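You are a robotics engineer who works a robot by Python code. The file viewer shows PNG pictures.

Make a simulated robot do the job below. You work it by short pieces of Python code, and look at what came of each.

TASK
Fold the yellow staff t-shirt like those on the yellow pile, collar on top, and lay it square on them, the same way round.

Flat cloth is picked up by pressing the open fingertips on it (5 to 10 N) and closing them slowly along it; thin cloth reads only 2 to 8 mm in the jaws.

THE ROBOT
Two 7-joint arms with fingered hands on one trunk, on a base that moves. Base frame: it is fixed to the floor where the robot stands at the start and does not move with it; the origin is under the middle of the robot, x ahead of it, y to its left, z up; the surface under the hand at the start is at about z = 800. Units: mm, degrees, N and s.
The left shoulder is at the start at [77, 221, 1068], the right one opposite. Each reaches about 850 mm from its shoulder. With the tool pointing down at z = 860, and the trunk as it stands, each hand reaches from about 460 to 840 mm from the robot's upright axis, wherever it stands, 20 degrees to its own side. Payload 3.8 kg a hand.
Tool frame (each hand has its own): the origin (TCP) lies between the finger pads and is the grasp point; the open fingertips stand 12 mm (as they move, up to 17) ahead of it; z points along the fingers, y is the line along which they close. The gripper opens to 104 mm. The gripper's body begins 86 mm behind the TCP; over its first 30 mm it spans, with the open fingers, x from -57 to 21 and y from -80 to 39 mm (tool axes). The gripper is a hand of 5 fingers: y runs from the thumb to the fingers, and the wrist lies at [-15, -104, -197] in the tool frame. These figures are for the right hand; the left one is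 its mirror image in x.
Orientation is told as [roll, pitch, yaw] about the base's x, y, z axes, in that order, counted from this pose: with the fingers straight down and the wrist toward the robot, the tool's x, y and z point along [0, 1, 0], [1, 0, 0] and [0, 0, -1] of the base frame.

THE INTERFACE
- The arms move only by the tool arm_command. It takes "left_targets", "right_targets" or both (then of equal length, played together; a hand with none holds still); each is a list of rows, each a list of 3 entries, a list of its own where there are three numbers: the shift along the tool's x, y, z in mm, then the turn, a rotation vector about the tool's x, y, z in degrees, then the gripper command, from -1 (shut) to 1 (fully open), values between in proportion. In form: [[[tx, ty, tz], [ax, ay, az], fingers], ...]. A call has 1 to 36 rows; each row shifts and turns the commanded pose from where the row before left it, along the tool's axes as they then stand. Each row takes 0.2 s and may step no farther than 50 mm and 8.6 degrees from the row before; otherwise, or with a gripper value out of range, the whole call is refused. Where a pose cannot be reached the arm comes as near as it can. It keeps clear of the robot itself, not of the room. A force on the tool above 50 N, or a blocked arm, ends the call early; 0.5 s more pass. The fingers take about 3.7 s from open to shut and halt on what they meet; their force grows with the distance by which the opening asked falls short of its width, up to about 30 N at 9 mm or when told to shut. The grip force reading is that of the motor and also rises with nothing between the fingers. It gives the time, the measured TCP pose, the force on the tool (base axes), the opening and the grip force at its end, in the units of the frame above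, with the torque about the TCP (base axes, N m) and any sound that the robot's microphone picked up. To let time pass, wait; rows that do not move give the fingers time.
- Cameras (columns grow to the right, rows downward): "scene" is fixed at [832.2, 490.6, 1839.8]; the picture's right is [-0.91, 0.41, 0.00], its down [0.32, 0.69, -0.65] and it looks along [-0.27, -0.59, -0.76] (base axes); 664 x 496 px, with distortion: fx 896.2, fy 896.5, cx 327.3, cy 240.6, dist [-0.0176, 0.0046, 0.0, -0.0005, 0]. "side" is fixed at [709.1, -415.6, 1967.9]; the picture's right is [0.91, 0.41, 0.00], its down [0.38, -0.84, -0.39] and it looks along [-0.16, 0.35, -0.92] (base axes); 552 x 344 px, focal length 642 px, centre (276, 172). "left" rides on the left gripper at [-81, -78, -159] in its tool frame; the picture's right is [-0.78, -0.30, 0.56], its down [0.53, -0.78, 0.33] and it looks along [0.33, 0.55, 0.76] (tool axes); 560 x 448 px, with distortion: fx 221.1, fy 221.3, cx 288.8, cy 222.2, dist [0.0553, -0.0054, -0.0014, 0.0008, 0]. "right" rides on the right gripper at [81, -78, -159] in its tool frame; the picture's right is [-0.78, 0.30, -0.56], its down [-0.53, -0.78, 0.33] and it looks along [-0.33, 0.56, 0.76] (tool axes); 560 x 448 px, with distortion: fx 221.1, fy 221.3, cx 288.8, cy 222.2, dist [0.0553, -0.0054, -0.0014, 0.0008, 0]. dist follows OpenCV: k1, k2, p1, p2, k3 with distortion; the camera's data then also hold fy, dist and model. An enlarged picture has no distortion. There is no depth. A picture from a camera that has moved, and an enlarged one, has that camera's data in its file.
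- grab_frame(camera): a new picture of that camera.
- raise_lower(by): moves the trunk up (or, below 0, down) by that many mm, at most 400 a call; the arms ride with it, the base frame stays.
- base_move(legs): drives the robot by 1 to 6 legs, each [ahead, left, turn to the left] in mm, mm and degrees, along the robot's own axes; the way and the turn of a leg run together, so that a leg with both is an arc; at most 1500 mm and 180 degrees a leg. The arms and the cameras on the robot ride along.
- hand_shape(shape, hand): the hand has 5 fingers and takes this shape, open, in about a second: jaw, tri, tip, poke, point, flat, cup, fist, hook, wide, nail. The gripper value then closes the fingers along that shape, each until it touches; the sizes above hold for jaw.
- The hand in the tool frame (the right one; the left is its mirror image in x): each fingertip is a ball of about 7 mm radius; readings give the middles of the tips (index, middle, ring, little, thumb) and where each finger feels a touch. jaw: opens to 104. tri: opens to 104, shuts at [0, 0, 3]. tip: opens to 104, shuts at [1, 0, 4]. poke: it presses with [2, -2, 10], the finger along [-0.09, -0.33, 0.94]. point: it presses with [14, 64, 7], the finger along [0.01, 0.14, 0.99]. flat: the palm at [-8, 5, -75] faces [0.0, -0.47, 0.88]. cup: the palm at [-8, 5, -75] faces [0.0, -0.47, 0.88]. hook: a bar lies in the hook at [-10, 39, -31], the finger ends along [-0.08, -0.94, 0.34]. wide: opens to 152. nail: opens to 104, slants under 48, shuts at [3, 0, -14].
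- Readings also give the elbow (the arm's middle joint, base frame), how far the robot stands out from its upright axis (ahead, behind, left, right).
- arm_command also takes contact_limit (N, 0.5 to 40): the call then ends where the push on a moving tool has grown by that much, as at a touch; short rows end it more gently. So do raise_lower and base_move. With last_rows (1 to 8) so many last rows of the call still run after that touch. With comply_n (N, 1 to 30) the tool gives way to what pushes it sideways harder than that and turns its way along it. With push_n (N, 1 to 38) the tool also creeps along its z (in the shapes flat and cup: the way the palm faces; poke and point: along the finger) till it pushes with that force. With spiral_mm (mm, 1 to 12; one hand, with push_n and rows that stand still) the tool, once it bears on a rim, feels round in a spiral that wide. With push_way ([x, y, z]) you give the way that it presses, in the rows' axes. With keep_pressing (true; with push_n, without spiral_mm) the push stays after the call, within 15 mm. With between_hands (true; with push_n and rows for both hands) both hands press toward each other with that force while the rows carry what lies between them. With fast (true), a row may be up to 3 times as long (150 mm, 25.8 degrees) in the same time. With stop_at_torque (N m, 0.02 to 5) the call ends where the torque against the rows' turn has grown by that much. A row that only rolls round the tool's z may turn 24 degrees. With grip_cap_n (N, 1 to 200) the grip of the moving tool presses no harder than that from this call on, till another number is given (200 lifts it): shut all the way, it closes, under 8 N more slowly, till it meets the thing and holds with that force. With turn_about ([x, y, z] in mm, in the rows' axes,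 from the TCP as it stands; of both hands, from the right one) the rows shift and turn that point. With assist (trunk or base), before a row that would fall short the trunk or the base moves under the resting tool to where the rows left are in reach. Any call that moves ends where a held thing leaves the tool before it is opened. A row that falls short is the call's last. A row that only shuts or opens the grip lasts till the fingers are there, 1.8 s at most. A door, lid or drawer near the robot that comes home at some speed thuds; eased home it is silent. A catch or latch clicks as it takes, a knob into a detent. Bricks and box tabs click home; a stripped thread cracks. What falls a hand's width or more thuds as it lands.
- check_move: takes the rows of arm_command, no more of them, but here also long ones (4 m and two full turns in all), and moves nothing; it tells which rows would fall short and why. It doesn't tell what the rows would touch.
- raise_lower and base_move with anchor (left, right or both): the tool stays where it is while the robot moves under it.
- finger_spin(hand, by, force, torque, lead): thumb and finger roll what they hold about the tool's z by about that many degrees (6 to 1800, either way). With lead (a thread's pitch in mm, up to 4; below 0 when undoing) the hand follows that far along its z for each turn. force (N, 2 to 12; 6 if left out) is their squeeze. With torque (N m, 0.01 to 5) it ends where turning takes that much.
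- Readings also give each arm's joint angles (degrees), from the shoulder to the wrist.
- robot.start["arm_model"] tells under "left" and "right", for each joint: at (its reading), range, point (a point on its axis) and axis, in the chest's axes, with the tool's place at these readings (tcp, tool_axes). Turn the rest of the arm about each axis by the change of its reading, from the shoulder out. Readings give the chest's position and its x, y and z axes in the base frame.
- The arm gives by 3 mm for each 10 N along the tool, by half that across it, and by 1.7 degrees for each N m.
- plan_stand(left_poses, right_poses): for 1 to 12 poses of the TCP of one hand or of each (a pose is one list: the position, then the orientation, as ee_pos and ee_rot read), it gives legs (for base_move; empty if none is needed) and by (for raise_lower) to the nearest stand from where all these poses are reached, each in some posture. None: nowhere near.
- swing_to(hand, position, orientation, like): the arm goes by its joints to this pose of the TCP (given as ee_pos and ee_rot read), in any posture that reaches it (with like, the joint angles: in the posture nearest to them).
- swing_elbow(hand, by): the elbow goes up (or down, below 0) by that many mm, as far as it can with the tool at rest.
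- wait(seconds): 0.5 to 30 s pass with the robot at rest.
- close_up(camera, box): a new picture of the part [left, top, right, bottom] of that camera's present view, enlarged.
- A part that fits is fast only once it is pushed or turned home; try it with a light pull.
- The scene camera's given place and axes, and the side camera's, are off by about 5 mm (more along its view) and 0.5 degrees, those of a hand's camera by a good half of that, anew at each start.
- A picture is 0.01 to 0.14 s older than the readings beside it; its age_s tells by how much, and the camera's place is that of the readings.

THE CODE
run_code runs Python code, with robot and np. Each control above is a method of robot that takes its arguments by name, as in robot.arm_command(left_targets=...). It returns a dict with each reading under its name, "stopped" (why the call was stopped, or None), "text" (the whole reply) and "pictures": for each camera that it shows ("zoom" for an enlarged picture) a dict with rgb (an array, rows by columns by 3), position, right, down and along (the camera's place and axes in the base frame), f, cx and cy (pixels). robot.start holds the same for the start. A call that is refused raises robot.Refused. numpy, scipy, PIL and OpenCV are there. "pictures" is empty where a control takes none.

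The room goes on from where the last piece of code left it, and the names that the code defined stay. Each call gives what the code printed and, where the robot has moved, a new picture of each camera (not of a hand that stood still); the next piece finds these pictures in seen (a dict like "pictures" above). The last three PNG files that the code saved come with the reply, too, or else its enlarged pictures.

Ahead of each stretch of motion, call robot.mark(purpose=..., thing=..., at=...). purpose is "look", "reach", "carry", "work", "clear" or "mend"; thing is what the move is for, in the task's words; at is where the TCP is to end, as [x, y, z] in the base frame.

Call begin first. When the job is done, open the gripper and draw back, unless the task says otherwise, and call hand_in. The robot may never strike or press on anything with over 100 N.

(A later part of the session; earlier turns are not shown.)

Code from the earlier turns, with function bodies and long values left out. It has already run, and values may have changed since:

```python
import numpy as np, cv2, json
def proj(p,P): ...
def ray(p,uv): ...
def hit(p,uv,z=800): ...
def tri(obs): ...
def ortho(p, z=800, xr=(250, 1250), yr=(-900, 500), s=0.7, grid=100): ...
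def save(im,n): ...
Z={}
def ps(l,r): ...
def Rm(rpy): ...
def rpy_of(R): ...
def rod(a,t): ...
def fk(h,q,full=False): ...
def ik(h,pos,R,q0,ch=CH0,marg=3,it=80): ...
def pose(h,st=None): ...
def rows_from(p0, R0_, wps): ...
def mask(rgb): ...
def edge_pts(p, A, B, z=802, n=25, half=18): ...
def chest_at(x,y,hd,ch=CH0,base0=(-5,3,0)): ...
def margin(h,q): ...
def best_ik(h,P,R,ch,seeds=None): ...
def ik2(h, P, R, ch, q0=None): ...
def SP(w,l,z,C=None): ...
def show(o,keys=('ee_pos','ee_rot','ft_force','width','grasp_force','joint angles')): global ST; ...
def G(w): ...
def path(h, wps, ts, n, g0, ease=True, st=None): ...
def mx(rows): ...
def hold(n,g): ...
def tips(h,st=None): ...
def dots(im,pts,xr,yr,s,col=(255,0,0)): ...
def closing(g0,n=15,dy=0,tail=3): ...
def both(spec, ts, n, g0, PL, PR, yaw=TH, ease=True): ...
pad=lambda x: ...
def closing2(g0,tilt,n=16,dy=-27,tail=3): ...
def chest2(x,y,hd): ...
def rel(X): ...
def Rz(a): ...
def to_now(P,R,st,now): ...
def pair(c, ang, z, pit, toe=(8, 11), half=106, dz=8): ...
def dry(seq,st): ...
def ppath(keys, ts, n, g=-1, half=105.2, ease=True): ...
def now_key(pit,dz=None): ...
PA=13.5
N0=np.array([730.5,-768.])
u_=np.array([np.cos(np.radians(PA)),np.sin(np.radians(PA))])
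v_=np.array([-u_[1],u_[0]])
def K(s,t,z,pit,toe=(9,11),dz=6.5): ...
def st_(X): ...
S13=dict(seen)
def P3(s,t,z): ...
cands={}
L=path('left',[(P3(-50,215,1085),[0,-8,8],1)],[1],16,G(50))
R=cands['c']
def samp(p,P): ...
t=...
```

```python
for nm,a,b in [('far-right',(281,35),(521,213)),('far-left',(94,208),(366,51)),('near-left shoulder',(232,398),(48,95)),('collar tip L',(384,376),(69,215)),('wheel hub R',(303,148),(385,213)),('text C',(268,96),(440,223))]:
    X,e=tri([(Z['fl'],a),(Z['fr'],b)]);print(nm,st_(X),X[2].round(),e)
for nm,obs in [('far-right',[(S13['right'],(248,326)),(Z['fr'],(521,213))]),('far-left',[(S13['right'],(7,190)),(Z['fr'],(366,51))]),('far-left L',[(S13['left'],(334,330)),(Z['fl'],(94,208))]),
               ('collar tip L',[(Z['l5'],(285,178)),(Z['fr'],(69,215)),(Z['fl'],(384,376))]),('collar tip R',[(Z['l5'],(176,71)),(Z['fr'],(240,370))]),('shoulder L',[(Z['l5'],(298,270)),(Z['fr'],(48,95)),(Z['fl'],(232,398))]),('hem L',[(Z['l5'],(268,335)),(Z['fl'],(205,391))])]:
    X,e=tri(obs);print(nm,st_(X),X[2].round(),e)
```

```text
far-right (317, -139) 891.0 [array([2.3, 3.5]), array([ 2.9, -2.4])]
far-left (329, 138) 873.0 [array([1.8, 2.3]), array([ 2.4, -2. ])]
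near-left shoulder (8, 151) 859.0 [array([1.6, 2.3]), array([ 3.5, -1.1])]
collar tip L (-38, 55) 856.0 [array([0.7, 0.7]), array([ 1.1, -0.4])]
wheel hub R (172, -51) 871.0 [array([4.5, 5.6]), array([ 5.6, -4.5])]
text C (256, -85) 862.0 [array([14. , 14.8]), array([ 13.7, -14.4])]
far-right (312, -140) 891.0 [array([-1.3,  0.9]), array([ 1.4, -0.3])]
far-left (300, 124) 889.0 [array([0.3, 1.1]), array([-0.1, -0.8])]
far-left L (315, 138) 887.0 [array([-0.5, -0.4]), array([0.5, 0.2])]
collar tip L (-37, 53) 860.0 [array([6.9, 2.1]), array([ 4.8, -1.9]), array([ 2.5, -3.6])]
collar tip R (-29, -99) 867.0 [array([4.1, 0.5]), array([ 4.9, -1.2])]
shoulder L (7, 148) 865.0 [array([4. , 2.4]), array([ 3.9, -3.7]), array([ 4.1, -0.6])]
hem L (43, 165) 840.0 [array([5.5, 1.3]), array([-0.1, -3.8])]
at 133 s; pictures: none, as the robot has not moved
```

```python
robot.mark(purpose='reach',thing='upturned fold of the yellow t-shirt on the pile',at=P3(235,95,850).round().tolist())
o=robot.hand_shape(shape='flat',hand='left');o=robot.hand_shape(shape='flat',hand='right');show(o,('ee_pos','shape','fingertips'))
for pit in (-28,-22,-16):
    Rp=Rm([0,pit,0]);print(pit,'tips',(np.array(o['right_fingertips'])@Rp.T).round().tolist(),'palm',(Rp@np.array([-8,5,-75])).round())
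```

```text
t 135.3 stopped None base [178.6, -659.3, 4.5] chest [216.3, -653.9, 1077.7]
  left {'ee_pos': [632.2, -570.3, 1085.3], 'shape': 'flat', 'fingertips': [[-12.7, 96.4, -23.9], [11.7, 106.1, -18.7], [31.8, 97.8, -23.9], [55.4, 72.9, -33.3], [-39.4, 56.3, -47.3]]}
  right {'ee_pos': [727.2, -964.9, 1100.3], 'shape': 'flat', 'fingertips': [[10.7, 91.7, -20.1], [-10.2, 102.5, -16.0], [-32.5, 94.8, -22.3], [-53.0, 71.5, -31.5], [46.5, 53.2, -46.0]]}
-28 tips [[72.0, 11.0, 61.0], [83.0, -10.0, 62.0], [73.0, -32.0, 64.0], [48.0, -53.0, 61.0], [25.0, 46.0, 66.0]] palm [-31.  -8.  69.]
-22 tips [[77.0, 11.0, 53.0], [89.0, -10.0, 53.0], [80.0, -32.0, 56.0], [54.0, -53.0, 56.0], [32.0, 46.0, 63.0]] palm [-23.  -8.  71.]
-16 tips [[83.0, 11.0, 45.0], [94.0, -10.0, 44.0], [85.0, -33.0, 48.0], [60.0, -53.0, 50.0], [38.0, 47.0, 59.0]] palm [-16.  -8.  73.]
at 135 s; pictures: scene, right, left, side
```

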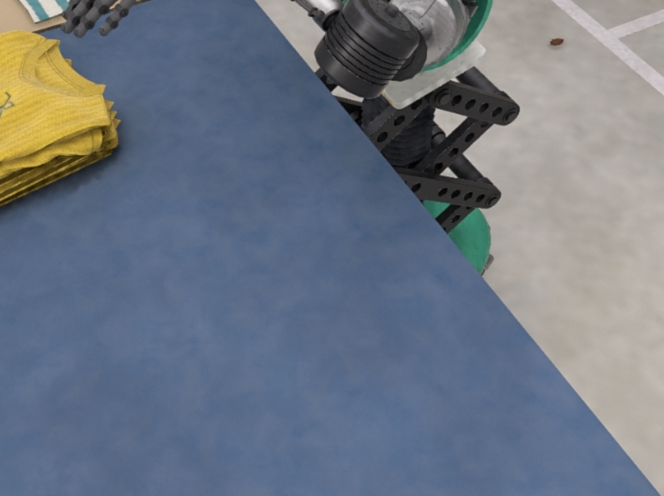

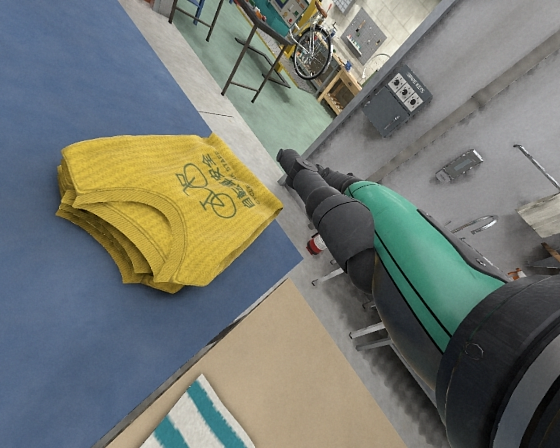

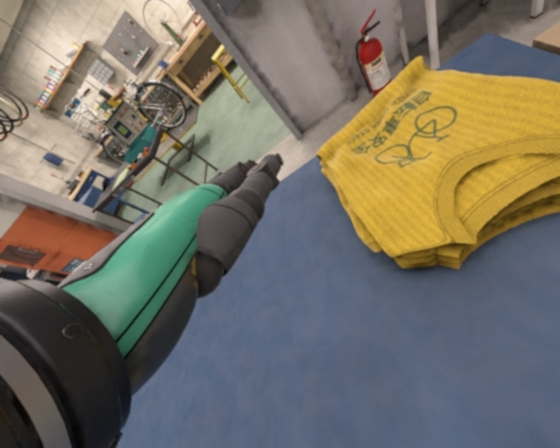

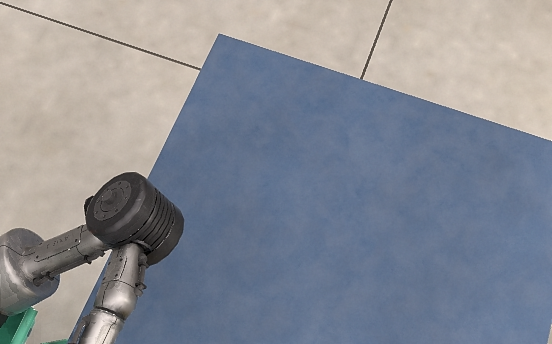

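```python
def patpose(s,z,pit=-24): return (P3(s,96,z+3),Rm([0,pit,PA-10])),(P3(s,-96,z),Rm([0,pit,PA+12]))
A,B=patpose(205,925),patpose(254,858)
L=path('left',[(A[0][0],A[0][1],1),(B[0][0],B[0][1],1)],[.72,1],17,1);R=path('right',[(A[1][0],A[1][1],1),(B[1][0],B[1][1],1)],[.72,1],17,1)
dn=lambda Rt,d,n:[[(Rt.T@np.array([0,0,-d/n])).tolist(),[0,0,0],1] for _ in range(n)]
L2,R2=dn(B[0][1],46,9),dn(B[1][1],46,9)
t=robot.check_move(left_targets=L+L2,right_targets=R+R2)['text'];print(mx(L),mx(R),t)
if t.startswith('every'):
    robot.mark(purpose='reach',thing='upturned fold of the yellow t-shirt on the pile',at=B[0][0].round().tolist())
    o=robot.arm_command(left_targets=L,right_targets=R);show(o,('ee_pos','ee_rot','ft_force','joint angles'))
    print([[st_(p)+(round(p[2]),) for p in tips(h)] for h in ('left','right')])
```

```text
(np.float64(32.4), np.float64(1.7)) (np.float64(32.5), np.float64(1.3)) every row is in reach
left fingertips at the last pose, as now bent (base frame): [[1034.0, -621.0, 877.0], [1044.0, -598.0, 876.0], [1033.0, -577.0, 878.0], [1005.0, -556.0, 876.0], [991.0, -652.0, 882.0]]
right fingertips at the last pose, as now bent (base frame): [[1063.0, -761.0, 867.0], [1083.0, -775.0, 868.0], [1083.0, -799.0, 870.0], [1070.0, -828.0, 869.0], [1006.0, -748.0, 875.0]]
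t 139.2 stopped None base [178.6, -659.3, 4.5] chest [216.4, -653.9, 1077.5]
  left {'ee_pos': [955.9, -614.2, 861.7], 'ee_rot': [0.0, -24.2, 3.6], 'ft_force': [-0.3, 0.2, -0.7], 'joint angles': [103.2, 6.1, -103.3, 56.1, 35.8, -48.4, 79.0]}
  right {'ee_pos': [999.8, -803.8, 857.4], 'ee_rot': [-0.3, -24.0, 25.7], 'ft_force': [0.3, -0.1, 0.9], 'joint angles': [113.5, 30.4, -127.7, 54.0, -36.1, 10.0, 151.1]}
[[(330, 71, 923), (345, 93, 922), (339, 115, 924), (317, 141, 922), (280, 53, 928)], [(327, -69, 920), (343, -89, 919), (337, -113, 919), (318, -139, 918), (277, -51, 923)]]
at 139 s; pictures: scene, right, left, side
```

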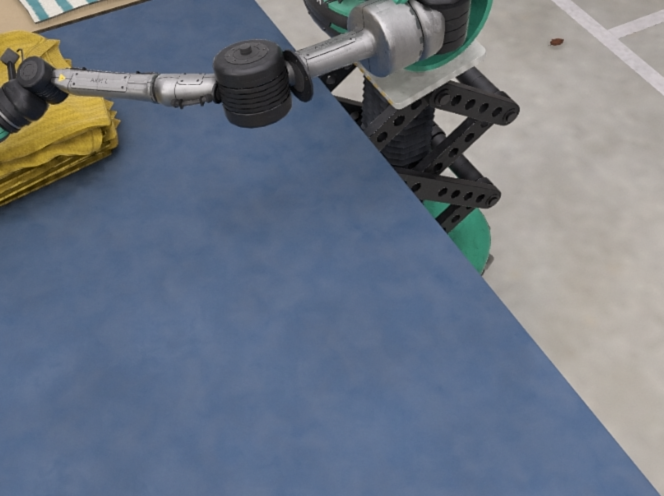

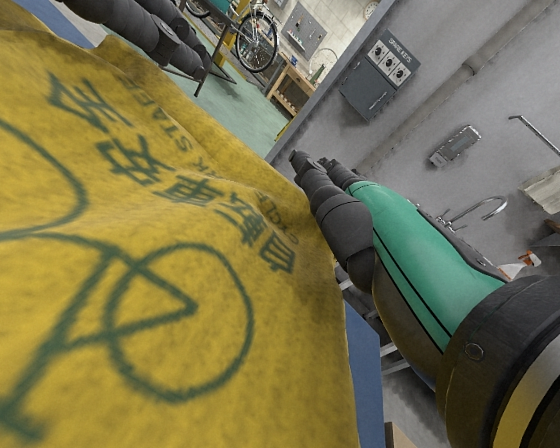

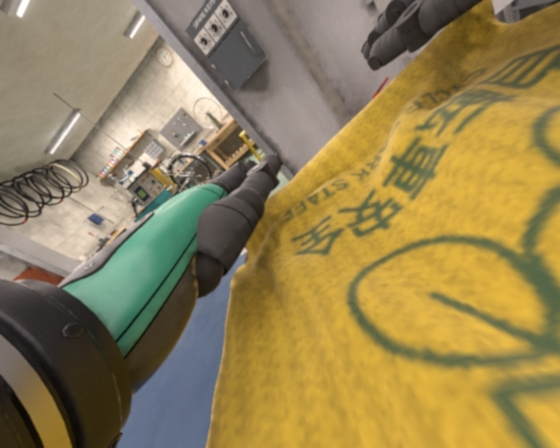

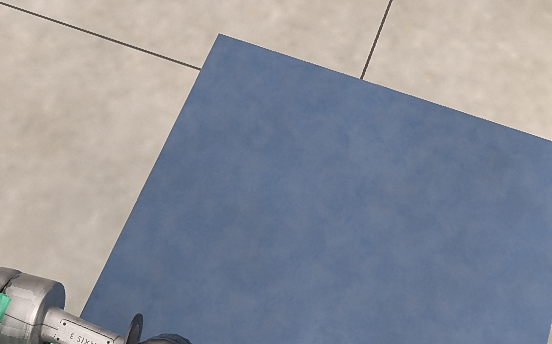

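```python
B2=patpose(252,814,-20)
L=path('left',[(B2[0][0],B2[0][1],1)],[1],9,1,ease=False);R=path('right',[(B2[1][0],B2[1][1],1)],[1],9,1,ease=False)
t=robot.check_move(left_targets=L,right_targets=R)['text'];print(t[:60])
if t.startswith('every'):
    robot.mark(purpose='work',thing='pat down the fold of the yellow t-shirt on the pile',at=B2[0][0].round().tolist())
    o=robot.arm_command(left_targets=L,right_targets=R,contact_limit=5);show(o,('ee_pos','ee_rot','ft_force','wrist_torque'))
    print([[st_(p)+(round(p[2]),) for p in tips(h)] for h in ('left','right')])
```

```text
every row is in reach
left fingertips at the last pose, as n
t 141.7 stopped None base [178.6, -659.3, 4.5] chest [216.3, -653.7, 1076.8]
  left {'ee_pos': [953.2, -616.4, 819.6], 'ee_rot': [-0.3, -20.3, 3.8], 'ft_force': [0.6, 0.0, 3.0], 'wrist_torque': [-0.01, -0.15, -0.01]}
  right {'ee_pos': [997.9, -802.6, 814.7], 'ee_rot': [0.0, -20.1, 25.6], 'ft_force': [0.6, 0.4, 2.6], 'wrist_torque': [-0.06, 0.03, 0.0]}
[[(330, 70, 878), (345, 91, 875), (340, 113, 876), (317, 139, 877), (282, 49, 884)], [(329, -67, 872), (345, -87, 870), (340, -111, 870), (320, -138, 873), (280, -48, 878)]]
at 142 s; pictures: scene, right, left, side
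```

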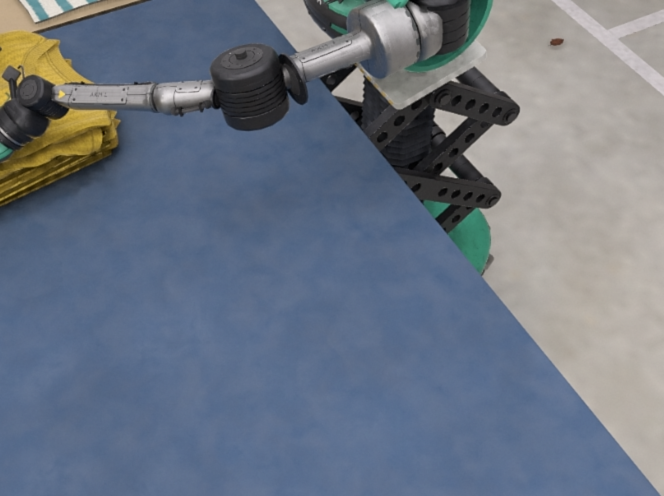

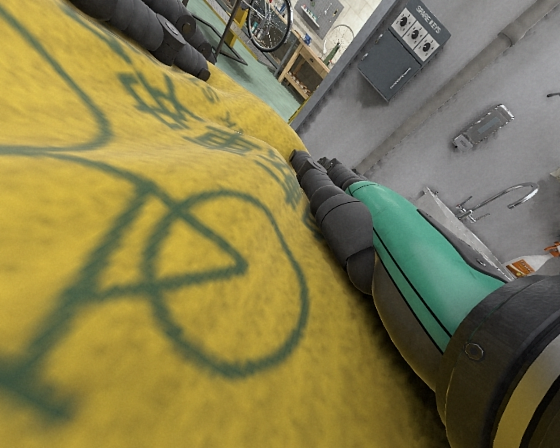

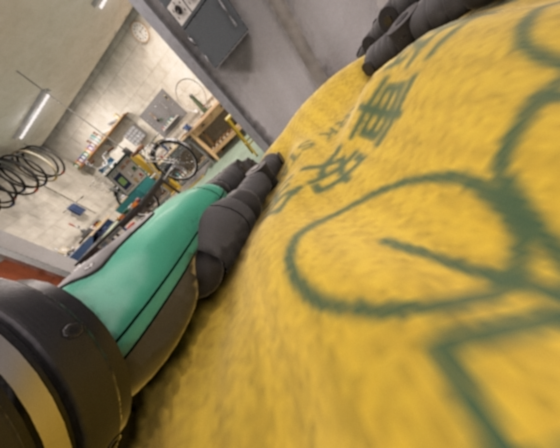

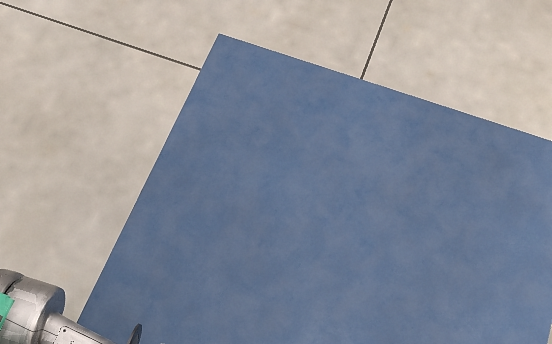

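```python
U=patpose(250,875,-22);U2=patpose(205,940,-22)
L=path('left',[(U[0][0],U[0][1],1),(U2[0][0],U2[0][1],1),(P3(-50,215,1085),[0,-8,8],1)],[.25,.45,1],22,1)
R=path('right',[(U[1][0],U[1][1],1),(U2[1][0],U2[1][1],1),(P3(-50,-190,1100),[0,-15,35],1)],[.25,.45,1],22,1)
t=robot.check_move(left_targets=L,right_targets=R)['text'];print(mx(L),mx(R),t[:200])
if t.startswith('every'):
    robot.mark(purpose='clear',thing='folded yellow t-shirt on the yellow pile',at=P3(-50,215,1085).round().tolist())
    o=robot.arm_command(left_targets=L,right_targets=R);show(o)
    Z['gl']=robot.close_up(camera='left',box=[300,40,560,280])['pictures']['zoom'];Z['gr']=robot.close_up(camera='right',box=[45,110,295,310])['pictures']['zoom'];Z['gs']=robot.close_up(camera='scene',box=[0,10,200,220])['pictures']['zoom']
```

```text
(np.float64(29.9), np.float64(1.5)) (np.float64(30.0), np.float64(1.2)) every row is in reach
left fingertips at the last pose, as now bent (base frame): [[727.0, -571.0, 1124.0], [733.0, -547.0, 1120.0], [722.0, -527.0, 1123.0], [694.0, -509.0, 1129.0], [689.0, -605.0, 1
t 146.8 stopped None base [178.6, -659.3, 4.5] chest [216.6, -653.8, 1076.6]
  left {'ee_pos': [633.0, -571.0, 1085.1], 'ee_rot': [0.3, -7.8, 8.0], 'ft_force': [0.4, 0.0, -0.5], 'width': 0.0, 'grasp_force': 0.1, 'joint angles': [133.6, 37.2, -81.7, 120.2, 79.1, -97.8, 83.9]}
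  right {'ee_pos': [725.9, -963.6, 1099.8], 'ee_rot': [-0.1, -14.9, 35.0], 'ft_force': [0.1, 0.1, 0.2], 'width': 95.9, 'grasp_force': 0.0, 'joint angles': [160.9, 84.6, -117.2, 102.7, -68.9, 66.7, 169.8]}
at 147 s; pictures: scene, right, left, side, 183_zoom.png, 184_zoom.png, 185_zoom.png
```

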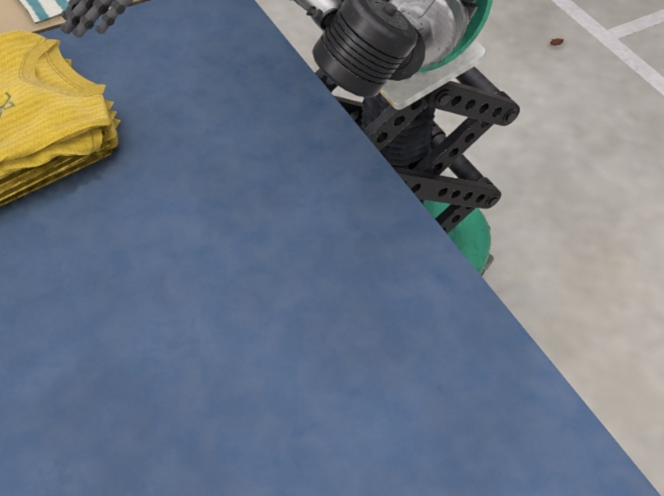

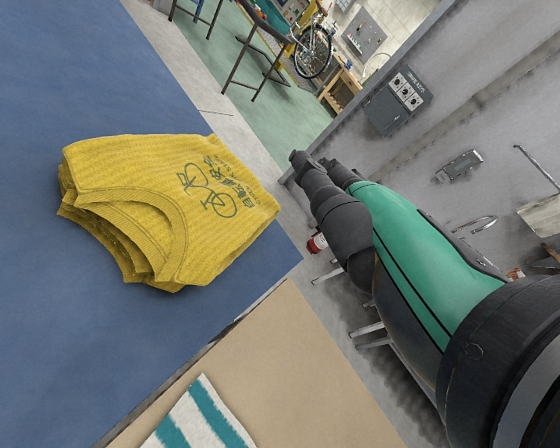

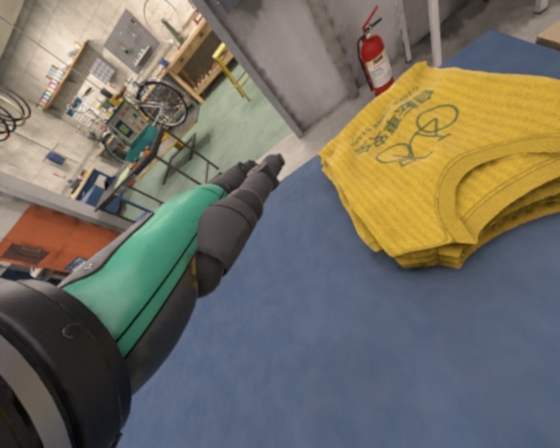

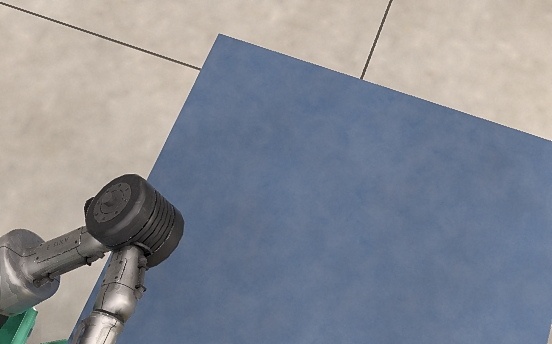

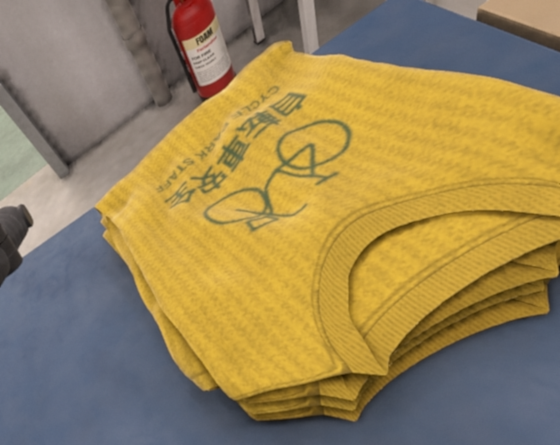

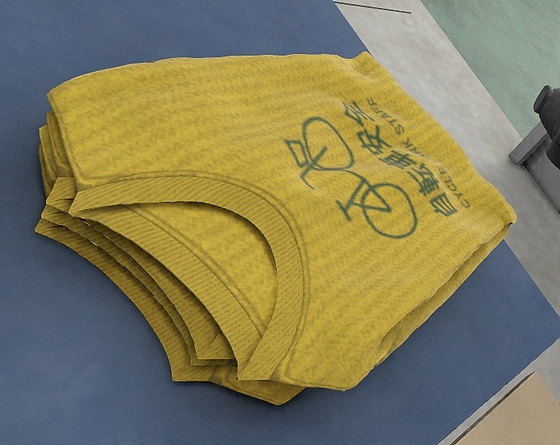

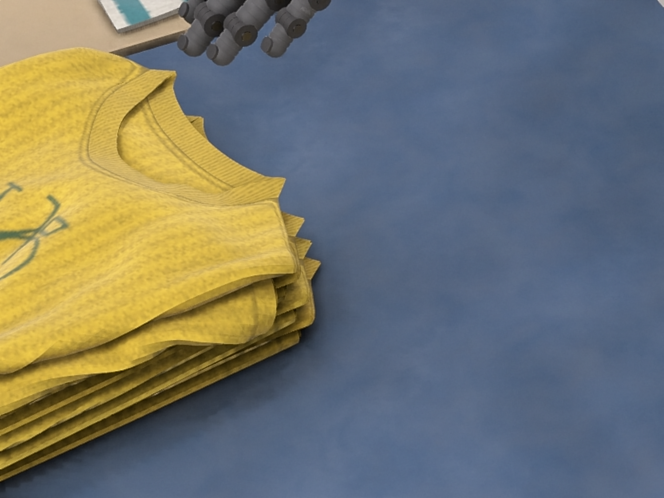

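```python
for nm,a,b in [('far-right',(289,42),(515,220)),('far-left',(96,207),(368,52)),('near-left shoulder',(232,398),(49,94))]:
    X,e=tri([(Z['gl'],a),(Z['gr'],b)]);print(nm,st_(X),X[2].round(),e)
print('near-right shoulder',st_(hit(Z['gr'],(348,389),868)))
robot.mark(purpose='clear',thing='folded yellow t-shirt on the yellow pile',at=[633,-571,1085])
o=robot.hand_shape(shape='jaw',hand='left');o=robot.hand_shape(shape='jaw',hand='right');show(o,('ee_pos','width','grasp_force','shape'))
```

```text
far-right (314, -141) 877.0 [array([2. , 3.3]), array([ 2.7, -2.3])]
far-left (333, 138) 868.0 [array([1.7, 2.2]), array([ 2.3, -2. ])]
near-left shoulder (9, 152) 857.0 [array([1.7, 2.5]), array([ 3.9, -1.3])]
near-right shoulder (12, -157)
t 148.6 stopped None base [178.6, -659.3, 4.5] chest [216.5, -653.9, 1076.6]
  left {'ee_pos': [633.3, -571.3, 1084.9], 'width': 103.0, 'grasp_force': 0.0, 'shape': 'jaw'}
  right {'ee_pos': [726.1, -963.3, 1099.8], 'width': 97.2, 'grasp_force': 0.0, 'shape': 'jaw'}
at 149 s; pictures: scene, left, side
```

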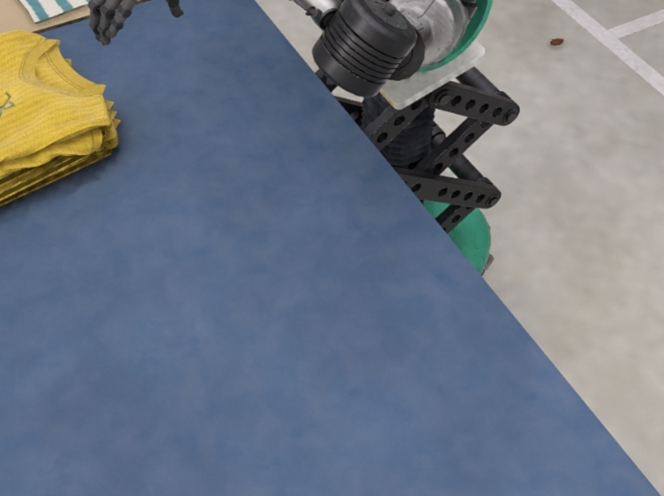

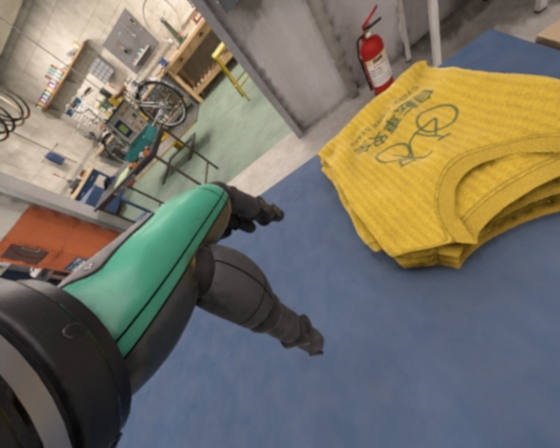

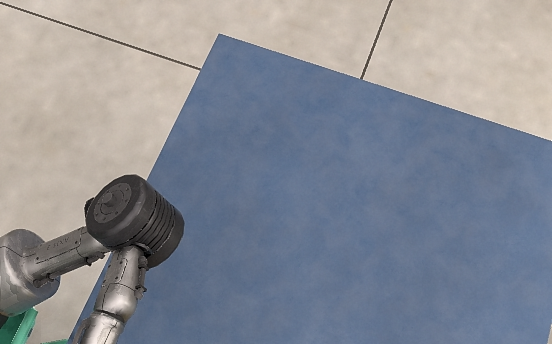

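Request:
hand_in()

```text
Handed in.
```

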